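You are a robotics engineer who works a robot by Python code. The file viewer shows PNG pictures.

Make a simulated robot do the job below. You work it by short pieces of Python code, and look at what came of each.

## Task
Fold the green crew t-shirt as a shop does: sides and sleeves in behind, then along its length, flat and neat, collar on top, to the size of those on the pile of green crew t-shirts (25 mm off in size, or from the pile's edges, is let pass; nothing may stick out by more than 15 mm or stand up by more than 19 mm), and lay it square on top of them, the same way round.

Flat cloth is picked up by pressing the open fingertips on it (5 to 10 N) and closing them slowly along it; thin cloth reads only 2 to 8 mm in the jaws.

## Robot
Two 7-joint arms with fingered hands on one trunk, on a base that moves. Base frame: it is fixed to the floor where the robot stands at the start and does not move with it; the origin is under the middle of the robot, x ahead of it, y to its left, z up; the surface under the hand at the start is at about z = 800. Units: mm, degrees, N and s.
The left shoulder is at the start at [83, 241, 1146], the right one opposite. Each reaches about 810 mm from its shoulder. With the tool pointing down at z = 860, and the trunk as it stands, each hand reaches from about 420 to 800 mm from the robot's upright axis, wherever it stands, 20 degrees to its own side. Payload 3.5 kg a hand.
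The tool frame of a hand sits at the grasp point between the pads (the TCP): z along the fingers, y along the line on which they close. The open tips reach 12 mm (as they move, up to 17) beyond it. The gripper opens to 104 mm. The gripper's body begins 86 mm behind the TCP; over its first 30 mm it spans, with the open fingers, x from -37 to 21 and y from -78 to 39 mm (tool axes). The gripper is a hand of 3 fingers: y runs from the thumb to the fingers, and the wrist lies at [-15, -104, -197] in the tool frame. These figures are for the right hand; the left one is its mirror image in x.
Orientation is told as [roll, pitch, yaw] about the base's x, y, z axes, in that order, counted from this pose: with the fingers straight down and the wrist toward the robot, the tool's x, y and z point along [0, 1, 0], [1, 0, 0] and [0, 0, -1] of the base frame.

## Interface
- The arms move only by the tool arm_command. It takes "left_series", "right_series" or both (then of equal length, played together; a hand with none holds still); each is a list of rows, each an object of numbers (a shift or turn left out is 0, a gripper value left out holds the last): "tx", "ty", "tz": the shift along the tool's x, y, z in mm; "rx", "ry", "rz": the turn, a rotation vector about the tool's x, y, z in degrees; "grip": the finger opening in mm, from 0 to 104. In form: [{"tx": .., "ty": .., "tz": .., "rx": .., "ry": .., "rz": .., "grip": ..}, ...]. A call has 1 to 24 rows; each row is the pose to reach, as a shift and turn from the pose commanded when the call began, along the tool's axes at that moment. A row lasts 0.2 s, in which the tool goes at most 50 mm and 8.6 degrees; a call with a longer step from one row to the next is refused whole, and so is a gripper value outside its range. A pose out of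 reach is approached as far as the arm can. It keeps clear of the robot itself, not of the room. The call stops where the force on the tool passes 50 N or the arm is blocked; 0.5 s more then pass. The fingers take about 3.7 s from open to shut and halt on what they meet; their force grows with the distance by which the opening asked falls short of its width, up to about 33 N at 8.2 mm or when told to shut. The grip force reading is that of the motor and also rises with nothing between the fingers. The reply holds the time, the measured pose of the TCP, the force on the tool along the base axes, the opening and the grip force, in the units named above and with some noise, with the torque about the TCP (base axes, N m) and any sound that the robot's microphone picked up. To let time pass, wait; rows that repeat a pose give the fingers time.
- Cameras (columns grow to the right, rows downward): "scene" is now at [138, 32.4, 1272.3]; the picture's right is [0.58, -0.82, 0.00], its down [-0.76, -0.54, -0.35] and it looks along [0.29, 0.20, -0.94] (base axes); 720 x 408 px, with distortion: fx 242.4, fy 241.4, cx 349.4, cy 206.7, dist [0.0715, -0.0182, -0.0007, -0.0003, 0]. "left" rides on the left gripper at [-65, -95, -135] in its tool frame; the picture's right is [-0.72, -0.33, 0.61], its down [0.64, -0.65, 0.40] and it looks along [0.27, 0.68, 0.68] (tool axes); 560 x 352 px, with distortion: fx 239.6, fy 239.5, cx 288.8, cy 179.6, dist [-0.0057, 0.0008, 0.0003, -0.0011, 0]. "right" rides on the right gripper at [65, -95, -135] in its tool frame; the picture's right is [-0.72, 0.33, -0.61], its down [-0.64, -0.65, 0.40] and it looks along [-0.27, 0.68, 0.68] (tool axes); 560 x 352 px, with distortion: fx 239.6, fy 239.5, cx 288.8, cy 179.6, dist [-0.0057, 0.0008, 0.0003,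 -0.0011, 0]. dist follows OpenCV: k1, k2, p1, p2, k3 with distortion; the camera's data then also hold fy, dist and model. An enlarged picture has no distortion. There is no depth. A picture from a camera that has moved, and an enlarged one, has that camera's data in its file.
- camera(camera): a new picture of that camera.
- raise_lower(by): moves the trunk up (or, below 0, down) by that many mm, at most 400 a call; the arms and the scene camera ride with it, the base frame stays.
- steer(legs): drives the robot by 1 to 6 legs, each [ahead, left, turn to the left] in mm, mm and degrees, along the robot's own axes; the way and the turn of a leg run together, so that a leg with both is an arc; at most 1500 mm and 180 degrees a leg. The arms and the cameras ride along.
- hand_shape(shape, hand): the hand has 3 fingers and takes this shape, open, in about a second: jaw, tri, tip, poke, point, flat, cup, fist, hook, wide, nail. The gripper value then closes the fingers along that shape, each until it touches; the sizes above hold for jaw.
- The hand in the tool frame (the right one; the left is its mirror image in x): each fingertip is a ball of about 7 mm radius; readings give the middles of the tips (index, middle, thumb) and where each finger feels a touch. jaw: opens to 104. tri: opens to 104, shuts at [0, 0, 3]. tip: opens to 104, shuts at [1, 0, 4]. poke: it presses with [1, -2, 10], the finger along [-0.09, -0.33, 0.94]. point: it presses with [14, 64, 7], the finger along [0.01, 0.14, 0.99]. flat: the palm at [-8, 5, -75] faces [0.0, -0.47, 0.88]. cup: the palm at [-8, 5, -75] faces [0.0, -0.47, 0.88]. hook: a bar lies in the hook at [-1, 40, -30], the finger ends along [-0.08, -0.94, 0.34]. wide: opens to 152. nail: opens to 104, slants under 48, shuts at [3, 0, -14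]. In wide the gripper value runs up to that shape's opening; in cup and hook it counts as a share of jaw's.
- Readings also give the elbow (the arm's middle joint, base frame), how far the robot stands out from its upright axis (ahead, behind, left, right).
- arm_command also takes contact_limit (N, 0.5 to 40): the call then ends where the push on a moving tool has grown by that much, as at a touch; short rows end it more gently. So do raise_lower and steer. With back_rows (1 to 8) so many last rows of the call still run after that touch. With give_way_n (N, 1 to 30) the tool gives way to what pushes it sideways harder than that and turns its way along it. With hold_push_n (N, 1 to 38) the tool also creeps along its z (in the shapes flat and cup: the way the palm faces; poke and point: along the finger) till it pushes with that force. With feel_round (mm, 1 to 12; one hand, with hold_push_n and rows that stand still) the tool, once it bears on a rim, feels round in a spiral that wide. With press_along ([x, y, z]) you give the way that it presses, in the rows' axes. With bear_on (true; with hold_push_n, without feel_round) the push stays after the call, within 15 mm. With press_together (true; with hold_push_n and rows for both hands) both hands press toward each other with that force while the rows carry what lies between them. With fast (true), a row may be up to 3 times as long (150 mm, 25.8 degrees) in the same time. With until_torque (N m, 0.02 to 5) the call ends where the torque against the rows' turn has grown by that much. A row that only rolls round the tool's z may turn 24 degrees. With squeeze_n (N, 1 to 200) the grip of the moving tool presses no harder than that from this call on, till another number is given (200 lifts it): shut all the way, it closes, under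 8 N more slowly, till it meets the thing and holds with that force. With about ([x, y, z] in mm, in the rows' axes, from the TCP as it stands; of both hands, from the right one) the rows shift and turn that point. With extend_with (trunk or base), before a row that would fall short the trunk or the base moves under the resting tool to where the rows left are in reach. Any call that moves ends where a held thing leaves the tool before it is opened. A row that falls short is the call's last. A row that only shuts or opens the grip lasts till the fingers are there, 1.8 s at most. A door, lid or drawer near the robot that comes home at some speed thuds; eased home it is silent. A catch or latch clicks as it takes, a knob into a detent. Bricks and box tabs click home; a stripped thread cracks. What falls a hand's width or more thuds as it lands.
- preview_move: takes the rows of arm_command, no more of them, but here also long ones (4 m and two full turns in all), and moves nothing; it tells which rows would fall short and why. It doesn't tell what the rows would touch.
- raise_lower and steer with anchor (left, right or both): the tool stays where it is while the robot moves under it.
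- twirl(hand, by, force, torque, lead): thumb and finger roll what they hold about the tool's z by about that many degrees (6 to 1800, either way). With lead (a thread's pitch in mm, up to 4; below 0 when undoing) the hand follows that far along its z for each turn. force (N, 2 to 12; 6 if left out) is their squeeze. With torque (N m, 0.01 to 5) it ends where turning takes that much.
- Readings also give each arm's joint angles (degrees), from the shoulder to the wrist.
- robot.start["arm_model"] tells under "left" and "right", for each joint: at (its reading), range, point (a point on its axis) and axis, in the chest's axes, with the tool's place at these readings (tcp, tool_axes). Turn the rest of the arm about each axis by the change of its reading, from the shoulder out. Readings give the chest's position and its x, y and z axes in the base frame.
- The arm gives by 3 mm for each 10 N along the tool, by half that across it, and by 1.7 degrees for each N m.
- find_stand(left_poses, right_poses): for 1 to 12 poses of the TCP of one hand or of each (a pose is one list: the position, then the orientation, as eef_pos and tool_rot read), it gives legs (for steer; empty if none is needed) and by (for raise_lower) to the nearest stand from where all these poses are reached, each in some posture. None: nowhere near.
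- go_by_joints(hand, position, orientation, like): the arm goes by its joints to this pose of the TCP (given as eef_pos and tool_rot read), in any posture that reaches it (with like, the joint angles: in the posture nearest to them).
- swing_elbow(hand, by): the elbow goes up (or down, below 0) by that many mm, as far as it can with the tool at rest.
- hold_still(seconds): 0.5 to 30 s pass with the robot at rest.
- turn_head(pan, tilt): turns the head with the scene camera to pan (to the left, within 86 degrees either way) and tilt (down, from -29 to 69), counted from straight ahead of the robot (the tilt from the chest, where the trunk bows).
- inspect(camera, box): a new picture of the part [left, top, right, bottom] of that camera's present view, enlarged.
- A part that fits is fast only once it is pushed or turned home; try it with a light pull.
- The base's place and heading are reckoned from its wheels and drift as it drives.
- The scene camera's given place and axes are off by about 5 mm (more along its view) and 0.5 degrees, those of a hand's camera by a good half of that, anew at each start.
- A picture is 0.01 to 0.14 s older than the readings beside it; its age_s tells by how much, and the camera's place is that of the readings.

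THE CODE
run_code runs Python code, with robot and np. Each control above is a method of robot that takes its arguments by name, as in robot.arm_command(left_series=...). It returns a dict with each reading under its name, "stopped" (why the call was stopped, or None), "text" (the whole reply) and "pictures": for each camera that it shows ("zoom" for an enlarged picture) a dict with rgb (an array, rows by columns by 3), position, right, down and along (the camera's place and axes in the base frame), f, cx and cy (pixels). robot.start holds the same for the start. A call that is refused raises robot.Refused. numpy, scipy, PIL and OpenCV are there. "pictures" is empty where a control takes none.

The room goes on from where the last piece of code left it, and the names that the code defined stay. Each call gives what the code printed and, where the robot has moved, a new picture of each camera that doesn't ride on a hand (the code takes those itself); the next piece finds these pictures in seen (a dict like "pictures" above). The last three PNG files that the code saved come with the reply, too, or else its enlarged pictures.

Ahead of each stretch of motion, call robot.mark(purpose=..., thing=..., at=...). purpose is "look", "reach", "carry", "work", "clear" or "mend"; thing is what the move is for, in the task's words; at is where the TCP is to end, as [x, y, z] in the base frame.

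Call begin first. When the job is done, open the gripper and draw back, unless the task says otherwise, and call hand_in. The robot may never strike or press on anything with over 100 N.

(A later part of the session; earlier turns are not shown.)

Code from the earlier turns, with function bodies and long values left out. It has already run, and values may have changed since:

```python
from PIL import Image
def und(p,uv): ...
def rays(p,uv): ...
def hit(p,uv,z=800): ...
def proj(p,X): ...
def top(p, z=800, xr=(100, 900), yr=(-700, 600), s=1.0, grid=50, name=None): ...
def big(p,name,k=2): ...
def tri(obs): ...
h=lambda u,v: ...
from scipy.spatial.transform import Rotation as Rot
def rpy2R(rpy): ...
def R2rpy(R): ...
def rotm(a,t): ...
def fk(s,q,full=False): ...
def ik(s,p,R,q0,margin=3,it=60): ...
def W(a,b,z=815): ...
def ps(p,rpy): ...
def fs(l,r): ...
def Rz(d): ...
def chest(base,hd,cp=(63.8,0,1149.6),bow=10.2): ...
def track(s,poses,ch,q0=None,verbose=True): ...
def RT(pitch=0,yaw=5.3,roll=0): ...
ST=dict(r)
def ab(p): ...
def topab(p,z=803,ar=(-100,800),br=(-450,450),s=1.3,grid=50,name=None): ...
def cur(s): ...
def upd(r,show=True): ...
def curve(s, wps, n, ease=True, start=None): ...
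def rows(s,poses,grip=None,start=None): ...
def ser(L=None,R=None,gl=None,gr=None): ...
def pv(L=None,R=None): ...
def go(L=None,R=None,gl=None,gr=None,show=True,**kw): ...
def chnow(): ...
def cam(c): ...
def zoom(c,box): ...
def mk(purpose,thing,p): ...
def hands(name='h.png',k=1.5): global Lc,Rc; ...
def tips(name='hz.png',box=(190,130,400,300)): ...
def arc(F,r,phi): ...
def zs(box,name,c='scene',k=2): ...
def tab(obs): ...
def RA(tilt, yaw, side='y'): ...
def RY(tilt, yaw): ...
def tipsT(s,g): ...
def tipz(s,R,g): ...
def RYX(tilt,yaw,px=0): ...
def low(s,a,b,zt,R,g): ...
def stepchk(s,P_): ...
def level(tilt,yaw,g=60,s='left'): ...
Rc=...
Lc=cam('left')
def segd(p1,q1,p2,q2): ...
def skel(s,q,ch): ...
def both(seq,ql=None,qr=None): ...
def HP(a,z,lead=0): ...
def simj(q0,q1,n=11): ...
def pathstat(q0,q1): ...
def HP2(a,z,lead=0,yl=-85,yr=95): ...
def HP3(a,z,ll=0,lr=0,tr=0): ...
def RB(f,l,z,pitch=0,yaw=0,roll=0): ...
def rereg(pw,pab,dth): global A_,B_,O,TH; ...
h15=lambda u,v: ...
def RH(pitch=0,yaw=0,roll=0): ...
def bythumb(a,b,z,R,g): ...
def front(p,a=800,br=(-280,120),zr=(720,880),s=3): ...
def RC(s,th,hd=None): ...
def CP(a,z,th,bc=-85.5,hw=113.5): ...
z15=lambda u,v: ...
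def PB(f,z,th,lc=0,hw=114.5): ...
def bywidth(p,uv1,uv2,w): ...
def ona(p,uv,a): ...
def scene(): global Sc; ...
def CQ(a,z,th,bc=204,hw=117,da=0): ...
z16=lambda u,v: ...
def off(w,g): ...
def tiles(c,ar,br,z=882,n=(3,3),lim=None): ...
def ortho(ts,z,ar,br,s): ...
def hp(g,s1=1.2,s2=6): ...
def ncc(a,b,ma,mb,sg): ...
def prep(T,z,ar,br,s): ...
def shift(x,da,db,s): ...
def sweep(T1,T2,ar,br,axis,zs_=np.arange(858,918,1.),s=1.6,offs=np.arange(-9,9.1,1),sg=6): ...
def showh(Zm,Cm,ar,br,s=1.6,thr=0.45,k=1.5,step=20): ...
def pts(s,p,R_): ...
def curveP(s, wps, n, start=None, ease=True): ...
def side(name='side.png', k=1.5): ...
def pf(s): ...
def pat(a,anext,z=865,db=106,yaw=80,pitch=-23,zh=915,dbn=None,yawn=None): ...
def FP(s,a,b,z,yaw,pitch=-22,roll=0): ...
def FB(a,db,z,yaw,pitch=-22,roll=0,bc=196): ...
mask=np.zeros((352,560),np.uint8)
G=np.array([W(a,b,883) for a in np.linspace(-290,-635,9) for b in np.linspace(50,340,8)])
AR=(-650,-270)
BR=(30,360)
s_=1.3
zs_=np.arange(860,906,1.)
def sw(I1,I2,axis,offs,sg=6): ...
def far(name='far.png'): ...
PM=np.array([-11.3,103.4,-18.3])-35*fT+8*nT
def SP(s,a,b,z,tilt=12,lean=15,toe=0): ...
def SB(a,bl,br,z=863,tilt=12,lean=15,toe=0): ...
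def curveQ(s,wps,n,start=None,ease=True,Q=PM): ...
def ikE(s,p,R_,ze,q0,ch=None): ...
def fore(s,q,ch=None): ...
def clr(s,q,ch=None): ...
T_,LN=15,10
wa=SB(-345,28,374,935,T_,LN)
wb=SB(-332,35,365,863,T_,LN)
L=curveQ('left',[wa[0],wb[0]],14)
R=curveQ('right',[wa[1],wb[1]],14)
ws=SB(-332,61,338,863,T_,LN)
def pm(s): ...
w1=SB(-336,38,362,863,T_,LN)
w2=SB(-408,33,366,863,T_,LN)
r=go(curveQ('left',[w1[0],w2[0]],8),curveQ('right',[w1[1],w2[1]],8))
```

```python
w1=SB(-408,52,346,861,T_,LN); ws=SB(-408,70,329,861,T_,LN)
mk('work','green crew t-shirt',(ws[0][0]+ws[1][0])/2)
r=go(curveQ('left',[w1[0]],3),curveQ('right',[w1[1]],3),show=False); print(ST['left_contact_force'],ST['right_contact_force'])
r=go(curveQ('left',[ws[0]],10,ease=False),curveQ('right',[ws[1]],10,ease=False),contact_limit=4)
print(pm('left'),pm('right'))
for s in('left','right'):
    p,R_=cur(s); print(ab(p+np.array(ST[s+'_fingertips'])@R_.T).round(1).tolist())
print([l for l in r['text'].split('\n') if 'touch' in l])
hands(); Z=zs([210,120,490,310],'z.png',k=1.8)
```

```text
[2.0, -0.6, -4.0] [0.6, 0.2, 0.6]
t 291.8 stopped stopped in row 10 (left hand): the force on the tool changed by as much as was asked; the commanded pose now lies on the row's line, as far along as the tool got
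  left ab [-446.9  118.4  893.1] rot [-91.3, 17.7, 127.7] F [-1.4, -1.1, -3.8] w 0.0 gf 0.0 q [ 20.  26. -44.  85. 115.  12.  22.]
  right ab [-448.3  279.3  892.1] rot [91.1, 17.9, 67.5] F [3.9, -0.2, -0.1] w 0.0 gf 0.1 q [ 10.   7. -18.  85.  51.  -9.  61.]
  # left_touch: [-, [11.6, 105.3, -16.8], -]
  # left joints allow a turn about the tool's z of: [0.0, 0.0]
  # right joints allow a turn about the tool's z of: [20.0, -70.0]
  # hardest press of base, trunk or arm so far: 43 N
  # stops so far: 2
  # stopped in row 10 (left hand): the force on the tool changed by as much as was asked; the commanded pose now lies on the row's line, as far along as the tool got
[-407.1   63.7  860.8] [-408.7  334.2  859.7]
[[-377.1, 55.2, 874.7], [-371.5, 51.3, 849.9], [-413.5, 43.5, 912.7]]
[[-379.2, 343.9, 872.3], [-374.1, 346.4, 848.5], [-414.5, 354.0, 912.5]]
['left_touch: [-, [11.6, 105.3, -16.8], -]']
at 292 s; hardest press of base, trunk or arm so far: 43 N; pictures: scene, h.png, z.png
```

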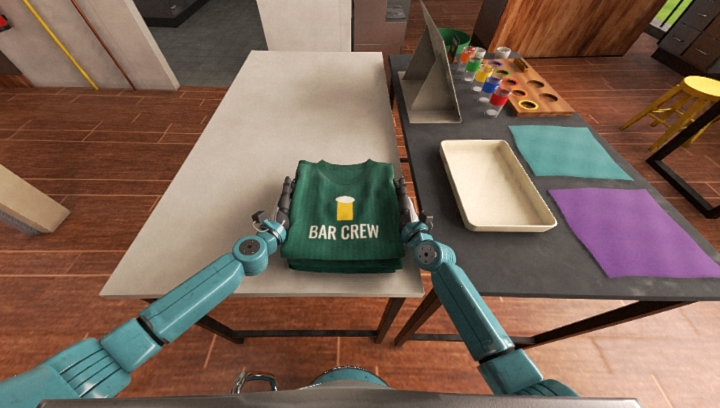

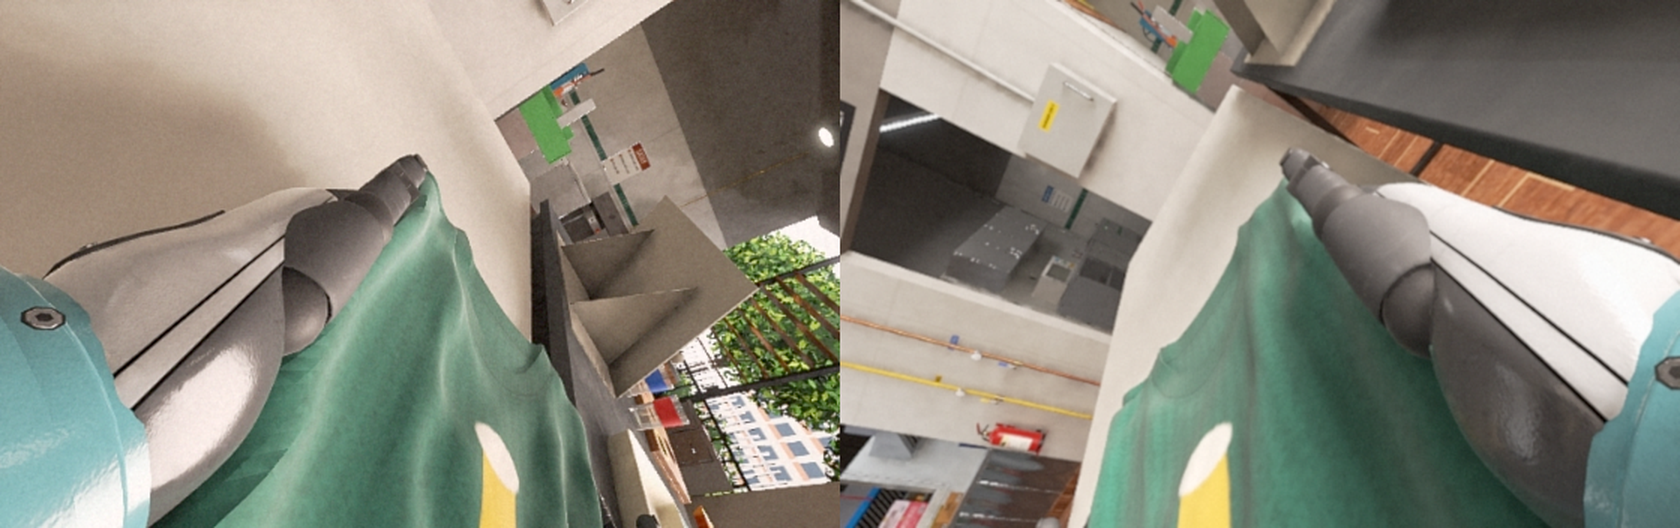

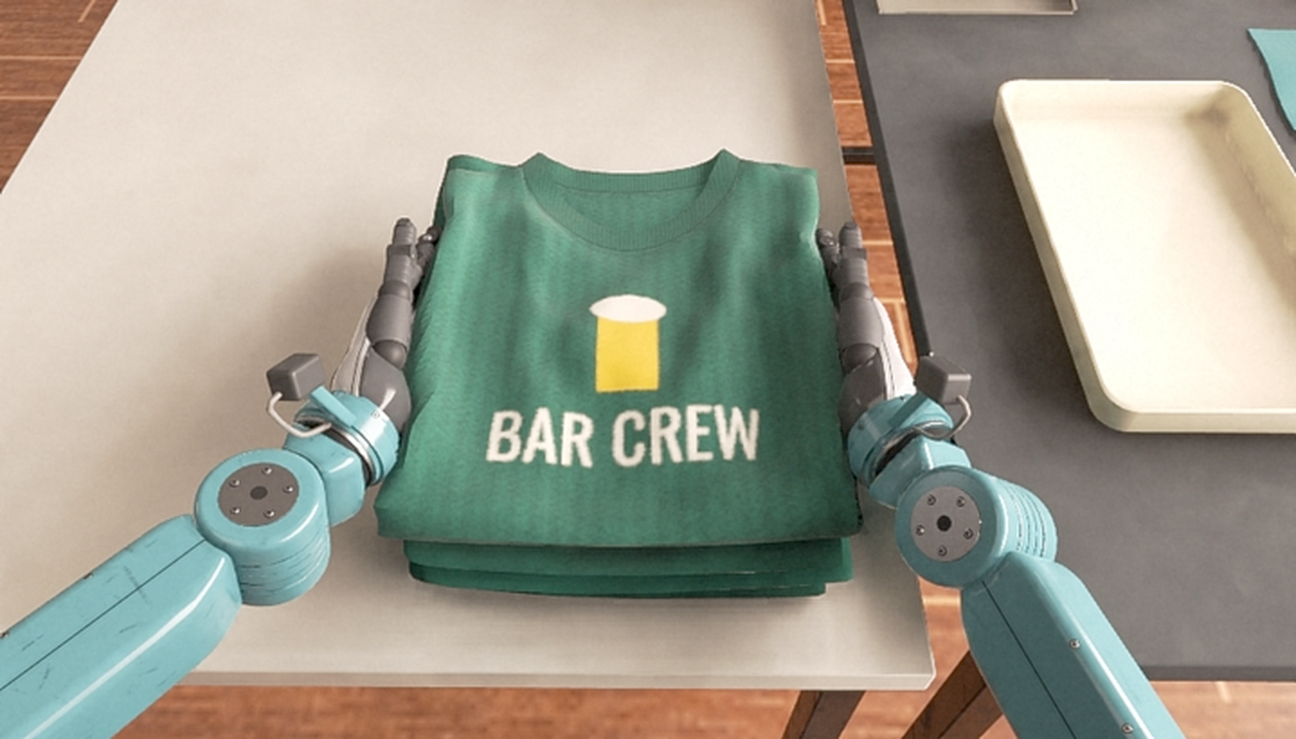

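```python
w1=SB(-411,38,360,862,T_,LN); w2=SB(-488,33,365,863,T_,LN)
q,e=ikE('right',*w2[1],900,np.array(ST['right_joint angles'])); print(q.round(),e,clr('right',q))
mk('work','green crew t-shirt',(w2[0][0]+w2[1][0])/2)
r=go(curveQ('left',[w1[0],w2[0]],8),curveQ('right',[w1[1],w2[1]],8))
print(pm('left'),pm('right'),ab(ST['right_elbow']).round(),ab(ST['left_elbow']).round(),clr('right',ST['right_joint angles']),clr('left',ST['left_joint angles']))
hands(); Z=zs([210,120,490,310],'z.png',k=1.8)
Image.fromarray(np.vstack([topab(Rc,864,(-640,-260),(290,390),4,grid=20),topab(Lc,864,(-640,-260),(10,110),4,grid=20)])).save('t.png')
```

```text
[ -8.   1.  -4. 101.  69. -21.  34.] 0.5427865991152885 (np.float64(112.0), array([-716.,  432.,  908.]))
t 293.9 stopped None
  left ab [-528.6   88.   896.2] rot [-92.1, 18.0, 125.9] F [2.1, -0.4, -4.6] w 0.0 gf 0.1 q [  3.  33. -35. 100. 107.  10.  26.]
  right ab [-527.8  310.6  896.4] rot [91.9, 18.0, 69.2] F [0.0, 0.4, 1.1] w 0.0 gf 0.0 q [ -5.  15. -18. 101.  54.  -8.  62.]
  # left joints allow a turn about the tool's z of: [0.0, 0.0]
  # right joints allow a turn about the tool's z of: [180.0, -110.0]
  # hardest press of base, trunk or arm so far: 43 N
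  # stops so far: 2
[-487.2   34.9  863.2] [-486.7  364.1  863.5] [-976.  523.  954.] [-942. -180.  985.] (np.float64(112.0), array([-715.,  433.,  908.])) (np.float64(111.0), array([-715.,  -35.,  907.]))
at 294 s; hardest press of base, trunk or arm so far: 43 N; pictures: scene, h.png, z.png, t.png
```

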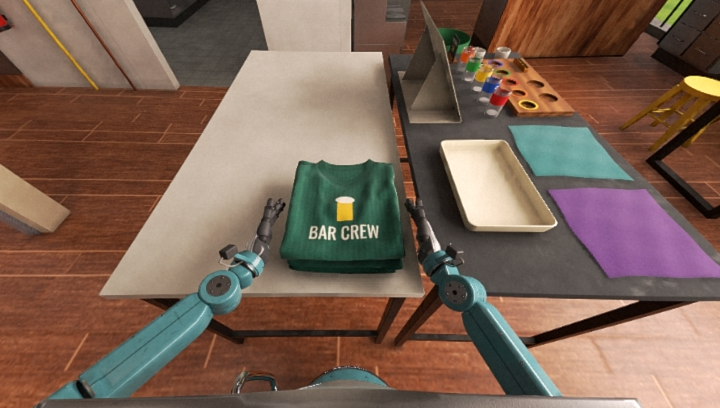

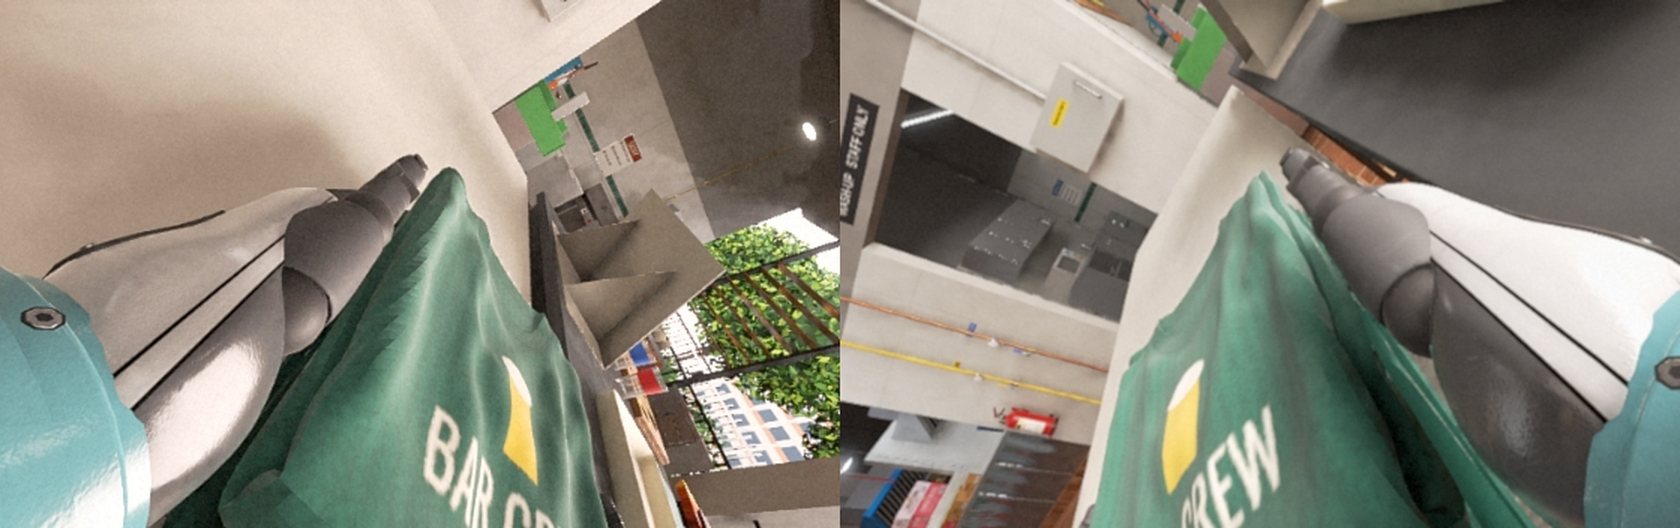

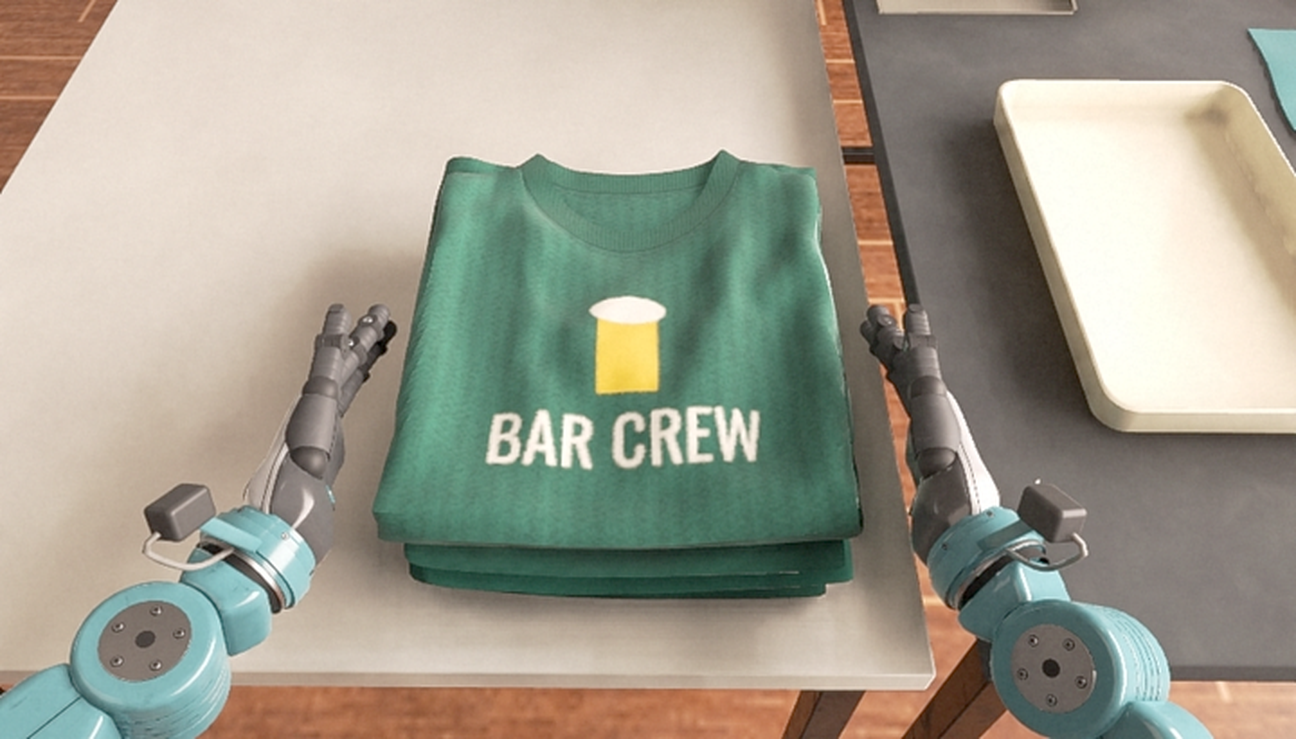

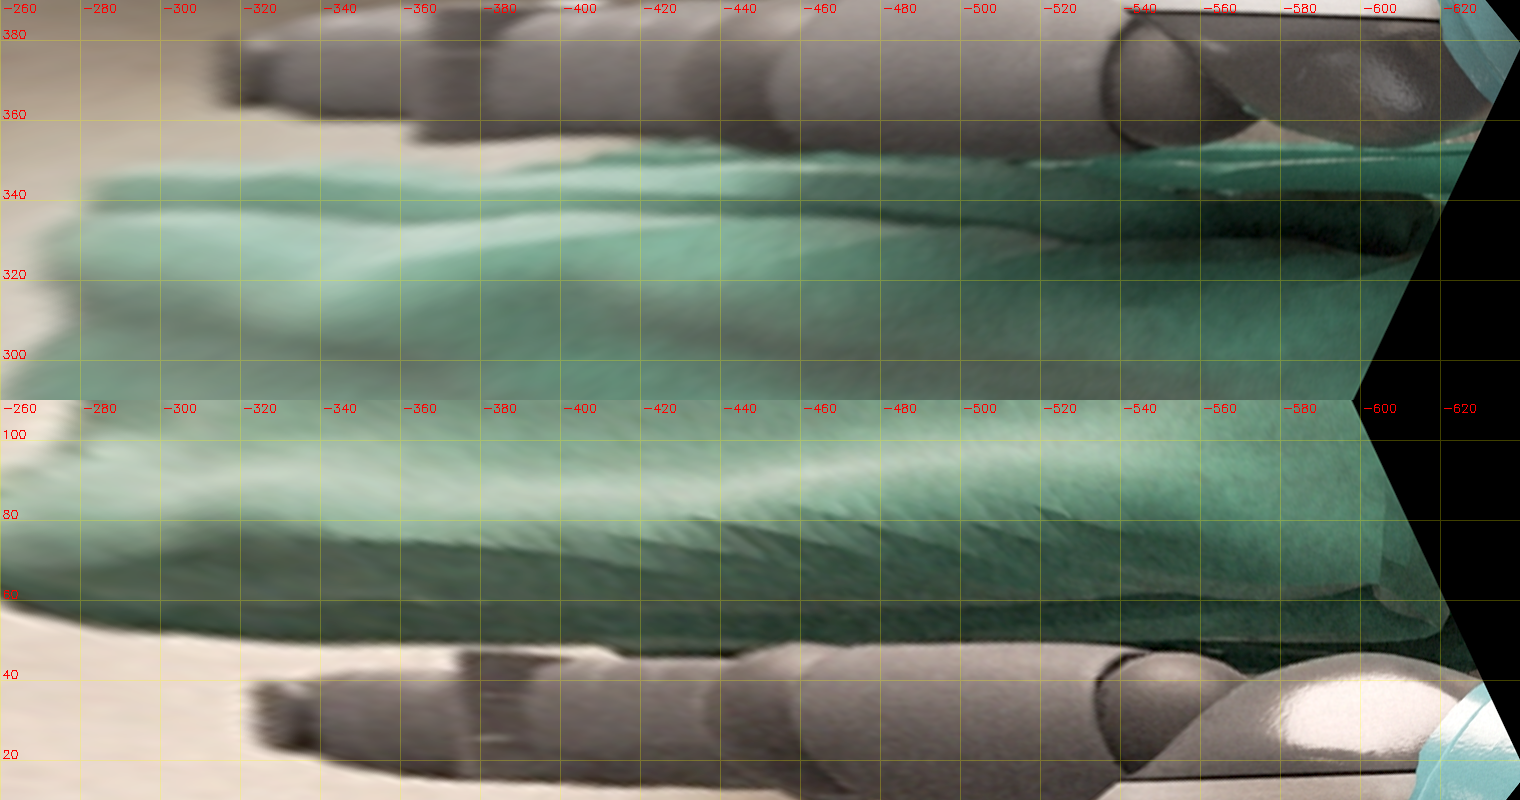

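```python
pc0=cam('left'); p0,R0_=cur('left'); res=[]
for a in (-450,-500,-550):
  for bl in (20,-20,-60):
    for z in (960,1000,1040):
      for tilt in (15,25,35):
        for lean in (10,-10,-30):
          for toe in (0,20,40):
            p,R_=SP('left',a,bl,z,tilt,lean,toe); D=R_@R0_.T; pc=dict(pc0); cp=p+R_@np.array([-65,-95,-135.])
            pc.update(position=cp,right=D@np.array(pc0['right']),down=D@np.array(pc0['down']),along=D@np.array(pc0['along']))
            uv=proj(pc,G).round().astype(int); ok=(uv[:,0]>5)&(uv[:,0]<555)&(uv[:,1]>5)&(uv[:,1]<347)
            ok[ok]=mask[uv[ok,1],uv[ok,0]]==0
            res.append((float(ok.mean().round(2)),round(float(np.degrees(Rot.from_matrix(D).magnitude()))),a,bl,z,tilt,lean,toe,ab(cp).round().tolist()))
res.sort(key=lambda x:(-x[0],x[1]))
for x in res[:20]: print(x)
```

```text
(1.0, 22, -550, -60, 960, 25, 10, 20, [-677.0, -139.0, 1108.0])
(1.0, 28, -550, -60, 960, 35, 10, 20, [-651.0, -129.0, 1131.0])
(1.0, 28, -550, -60, 1000, 35, 10, 20, [-651.0, -129.0, 1171.0])
(1.0, 34, -550, -60, 960, 25, -10, 20, [-684.0, -113.0, 1113.0])
(1.0, 39, -500, -60, 960, 35, -10, 20, [-607.0, -103.0, 1136.0])
(1.0, 39, -500, -60, 1000, 35, -10, 20, [-607.0, -103.0, 1176.0])
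(1.0, 39, -550, -60, 960, 35, -10, 20, [-657.0, -103.0, 1136.0])
(1.0, 39, -550, -60, 1000, 35, -10, 20, [-657.0, -103.0, 1176.0])
(1.0, 45, -550, -20, 1000, 35, -30, 0, [-667.0, 3.0, 1173.0])
(1.0, 45, -550, -20, 1040, 35, -30, 0, [-667.0, 3.0, 1213.0])
(1.0, 51, -500, -60, 1040, 25, -30, 20, [-644.0, -88.0, 1190.0])
(1.0, 55, -500, -60, 960, 35, -30, 20, [-618.0, -78.0, 1133.0])
(1.0, 55, -500, -60, 1000, 35, -30, 20, [-618.0, -78.0, 1173.0])
(1.0, 55, -550, -60, 960, 35, -30, 20, [-668.0, -78.0, 1133.0])
(1.0, 55, -550, -60, 1000, 35, -30, 20, [-668.0, -78.0, 1173.0])
(0.99, 28, -550, -20, 960, 35, 10, 20, [-651.0, -89.0, 1131.0])
(0.99, 39, -500, -60, 1040, 35, -10, 20, [-607.0, -103.0, 1216.0])
(0.99, 44, -500, -60, 960, 35, 10, 40, [-571.0, -159.0, 1131.0])
(0.99, 44, -550, -60, 960, 35, 10, 40, [-621.0, -159.0, 1131.0])
(0.99, 45, -550, -20, 960, 35, -30, 0, [-667.0, 3.0, 1133.0])
at 294 s; hardest press of base, trunk or arm so far: 43 N; pictures: none, as the robot has not moved
```

```python
w1=SB(-490,15,383,910,18,8,3); w2=SB(-515,-55,453,1000,30,0,20)
L=curveQ('left',[w1[0],w2[0]],9);R=curveQ('right',[w1[1],w2[1]],9)
print(stepchk('left',L)); 
for i in (1,4,8):
    q,e=ikE('right',*R[i],900,np.array(ST['right_joint angles'])); print(q.round(),round(e,1),clr('right',q),pts('right',*R[i]).round().astype(int).tolist())
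o=robot.preview_move(**ser(L,R)); print(o['text'].split('\n')[0])
if o['text'].startswith('every row'):
    mk('clear','green crew t-shirt',(w2[0][0]+w2[1][0])/2)
    go(L,R); hands(); Z=zs([250,130,440,290],'z.png',k=1.8); far()
```

```text
(np.float64(25.2227623874877), np.float64(4.7844481763226))
[ -7.  -0.   0. 109.  57. -33.  47.] 0.6 (np.float64(151.0), array([-712.,  451.,  949.])) [[-457, 389, 907], [-454, 384, 882], [-492, 395, 947], [-563, 391, 919], [-653, 411, 1021], [-712, 451, 949]]
[ -1.  -2.  14. 121.  53. -66.  53.] 0.1 (np.float64(218.0), array([-775.,  495.,  999.])) [[-463, 416, 964], [-463, 413, 938], [-493, 424, 1006], [-566, 434, 986], [-642, 459, 1097], [-700, 514, 1035]]
[ 12.   4.  27. 123.  60. -96.  56.] 1.0 (np.float64(224.0), array([-844.,  505.,  959.])) [[-479, 452, 1007], [-482, 451, 982], [-502, 461, 1054], [-573, 487, 1042], [-632, 514, 1164], [-682, 586, 1113]]
every row is in reach
t 296.4 stopped None
  left ab [-568.4  -13.3 1033.9] rot [-74.9, 26.3, 109.4] F [2.7, -1.4, -3.6] w 0.0 gf 0.0 q [ 108.   82. -132.  120.  158.   -7.   18.]
  right ab [-567.8  411.7 1033.6] rot [75.2, 26.0, 86.7] F [-0.5, -1.0, 1.2] w 0.0 gf 0.1 q [  1.  43.   5. 122.  79. -56.  71.]
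  # left joints allow a turn about the tool's z of: [0.0, 0.0]
  # right joints allow a turn about the tool's z of: [160.0, -200.0]
  # hardest press of base, trunk or arm so far: 43 N
  # stops so far: 2
at 296 s; hardest press of base, trunk or arm so far: 43 N; pictures: scene, h.png, z.png, far.png
```

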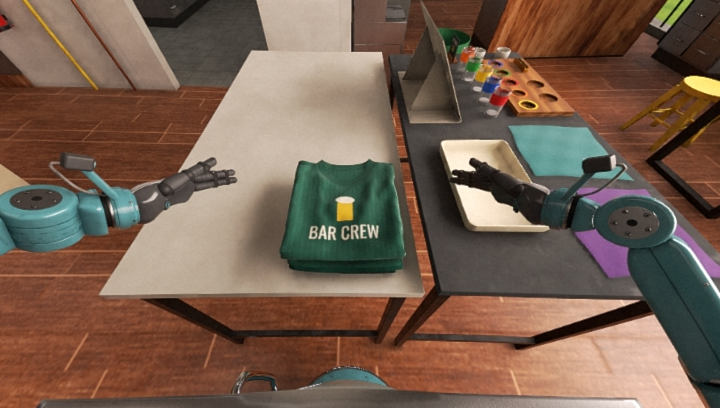

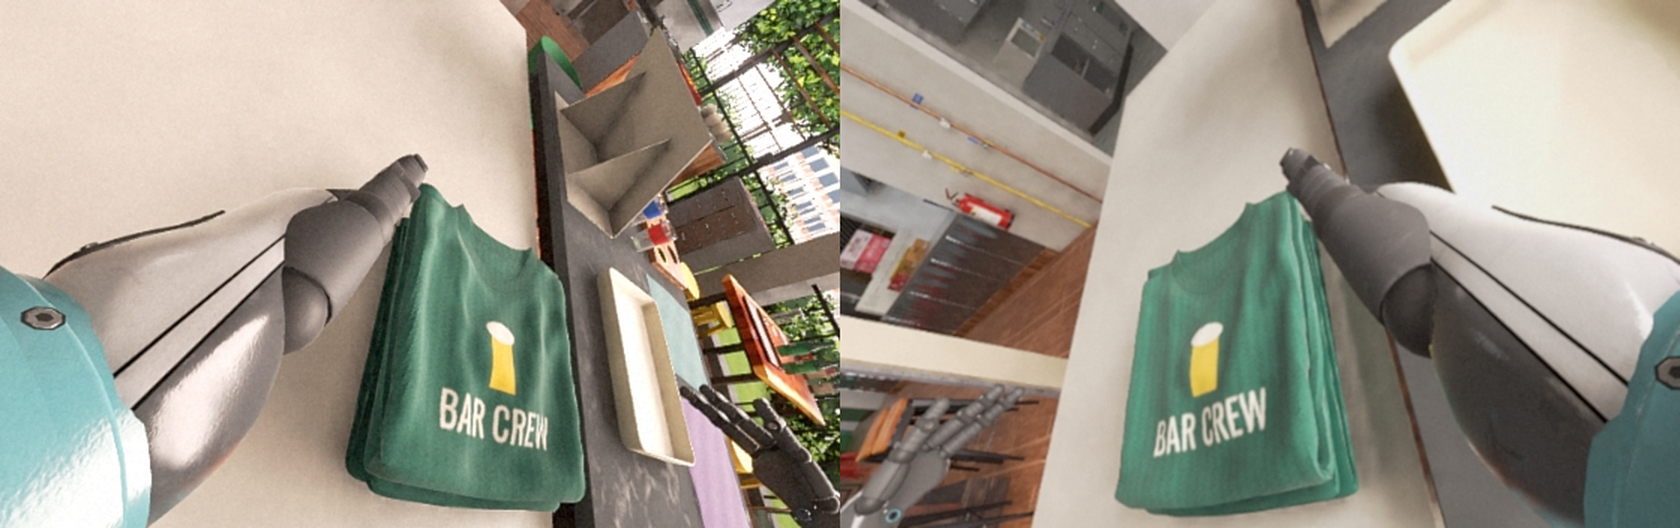

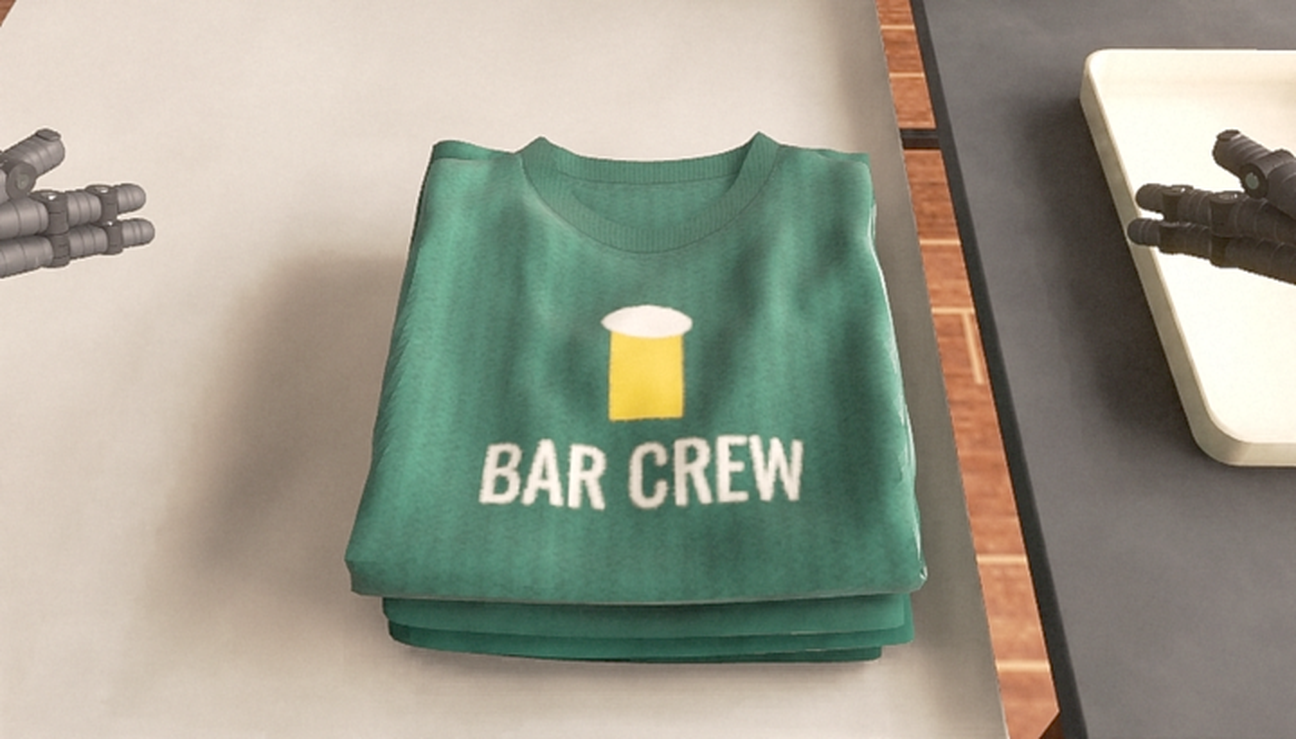

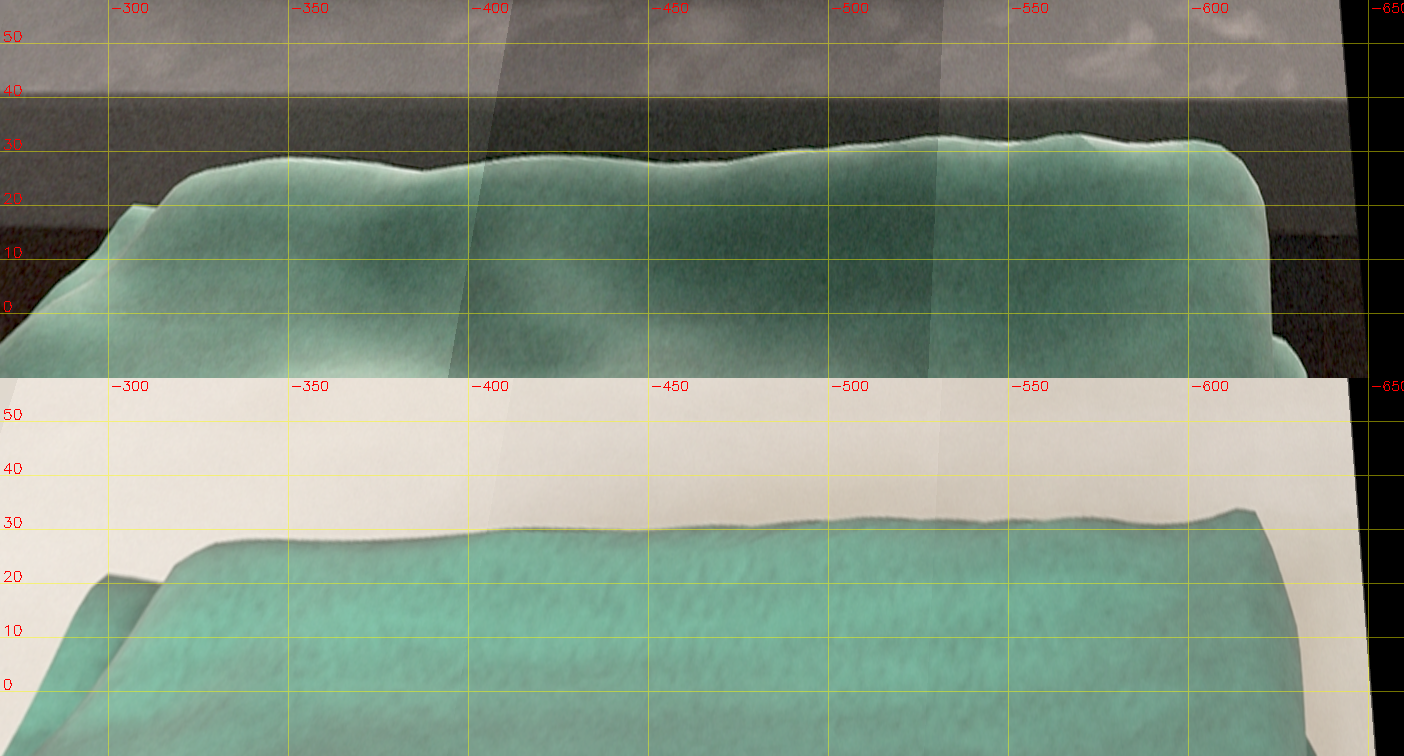

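```python
TL=tiles('left',AR,BR,n=(4,4));TR=tiles('right',AR,BR,n=(4,4));TS=tiles('scene',AR,BR,n=(4,3))
IL,IR,IS=[[prep(T,z,AR,BR,s_) for z in zs_] for T in (TL,TR,TS)]
H1=sw(IL,IR,(1,0),np.arange(-3,9.1,1)); H3=sw(IS,IR,(1,0),np.arange(0,13.1,1)); H2=sw(IS,IL,(1,0),np.arange(-3,9.1,1))
Image.fromarray(np.hstack([showh(*H_,AR,BR,s=s_,thr=0.4,k=1.25) for H_ in (H1,H2,H3)])).save('t.png')
mk('clear','green crew t-shirt',(cur('left')[0]+cur('right')[0])/2)
for s in('left','right'):
    r=robot.hand_shape(shape='jaw',hand=s); upd(r,False)
upd(r); scene()
```

```text
offset 3.0 [1.7 1.7 1.7 1.7 2.1 4.2 5.9 3.7 3.1 2.3 1.9 1.9 1.8]
offset 8.0 [ 2.6  3.2  3.4  3.1  3.   3.2  4.4 10.3 15.7  8.   3.5  3.2  3.1  3. ]
offset 5.0 [2.6 2.7 3.1 3.9 5.1 5.8 6.  6.4 6.6 5.2 3.2 2.8 2.7]
t 298.2 stopped None
  left ab [-568.   -13.1 1033.7] rot [-74.8, 26.3, 109.4] F [2.0, -1.2, -3.5] w 99.1 gf 0.1 q [ 108.   82. -131.  120.  158.   -7.   18.]
  right ab [-567.6  411.6 1033.4] rot [75.2, 26.0, 86.6] F [-0.6, -1.2, 1.1] w 97.5 gf 0.1 q [  1.  43.   5. 122.  79. -56.  71.]
  # hardest press of base, trunk or arm so far: 43 N
  # stops so far: 2
at 298 s; hardest press of base, trunk or arm so far: 43 N; pictures: scene, t.png, s.png
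```

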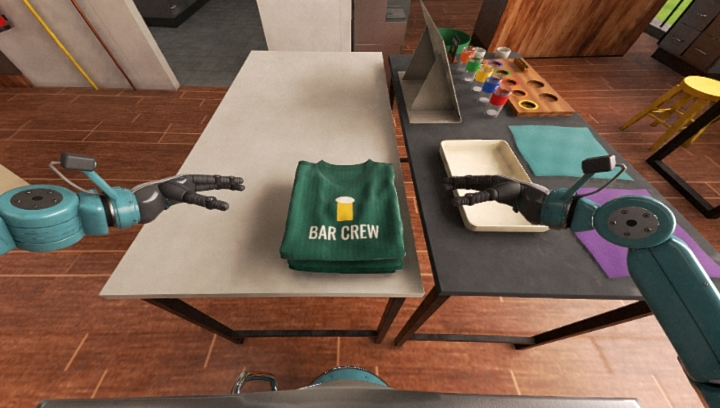

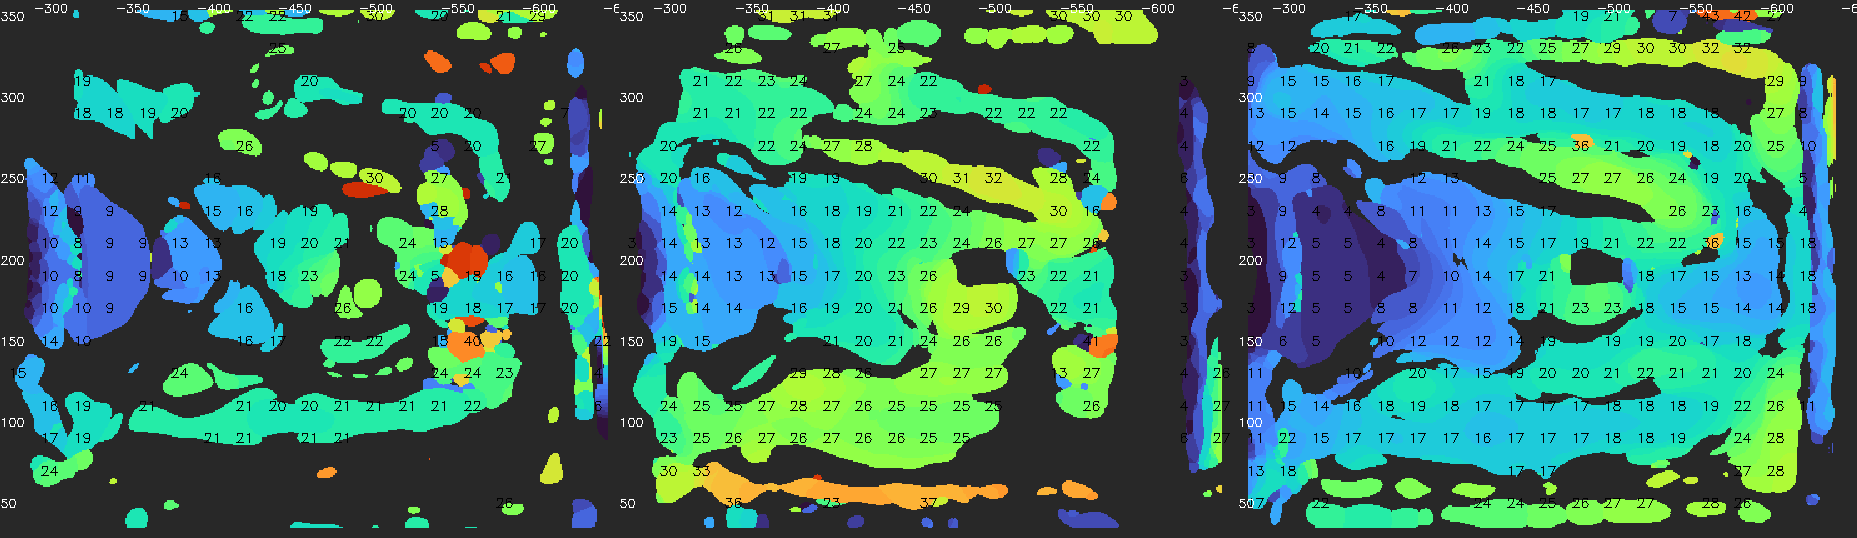

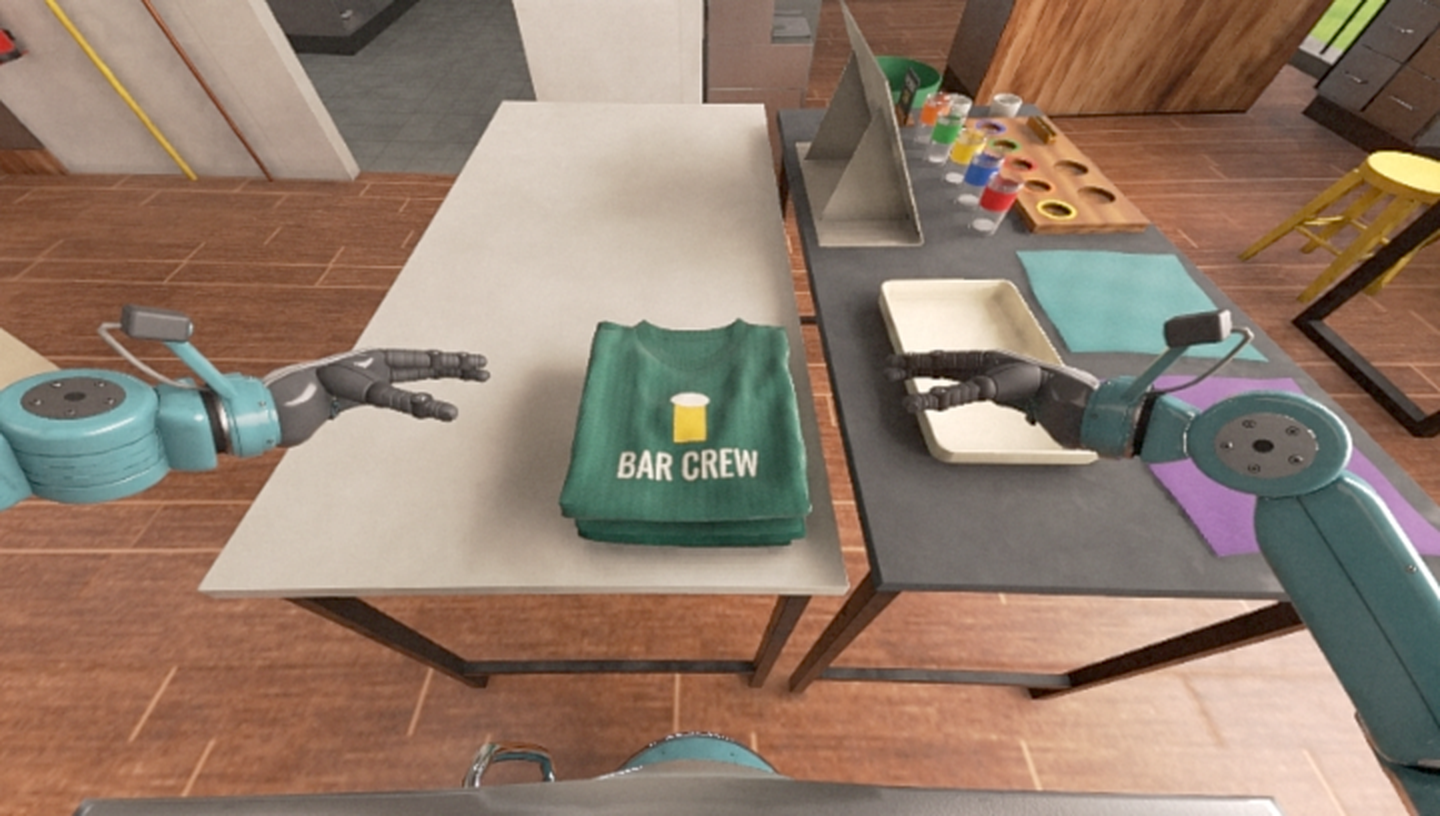

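Request:
hand_in()

```text
Handed in.
```

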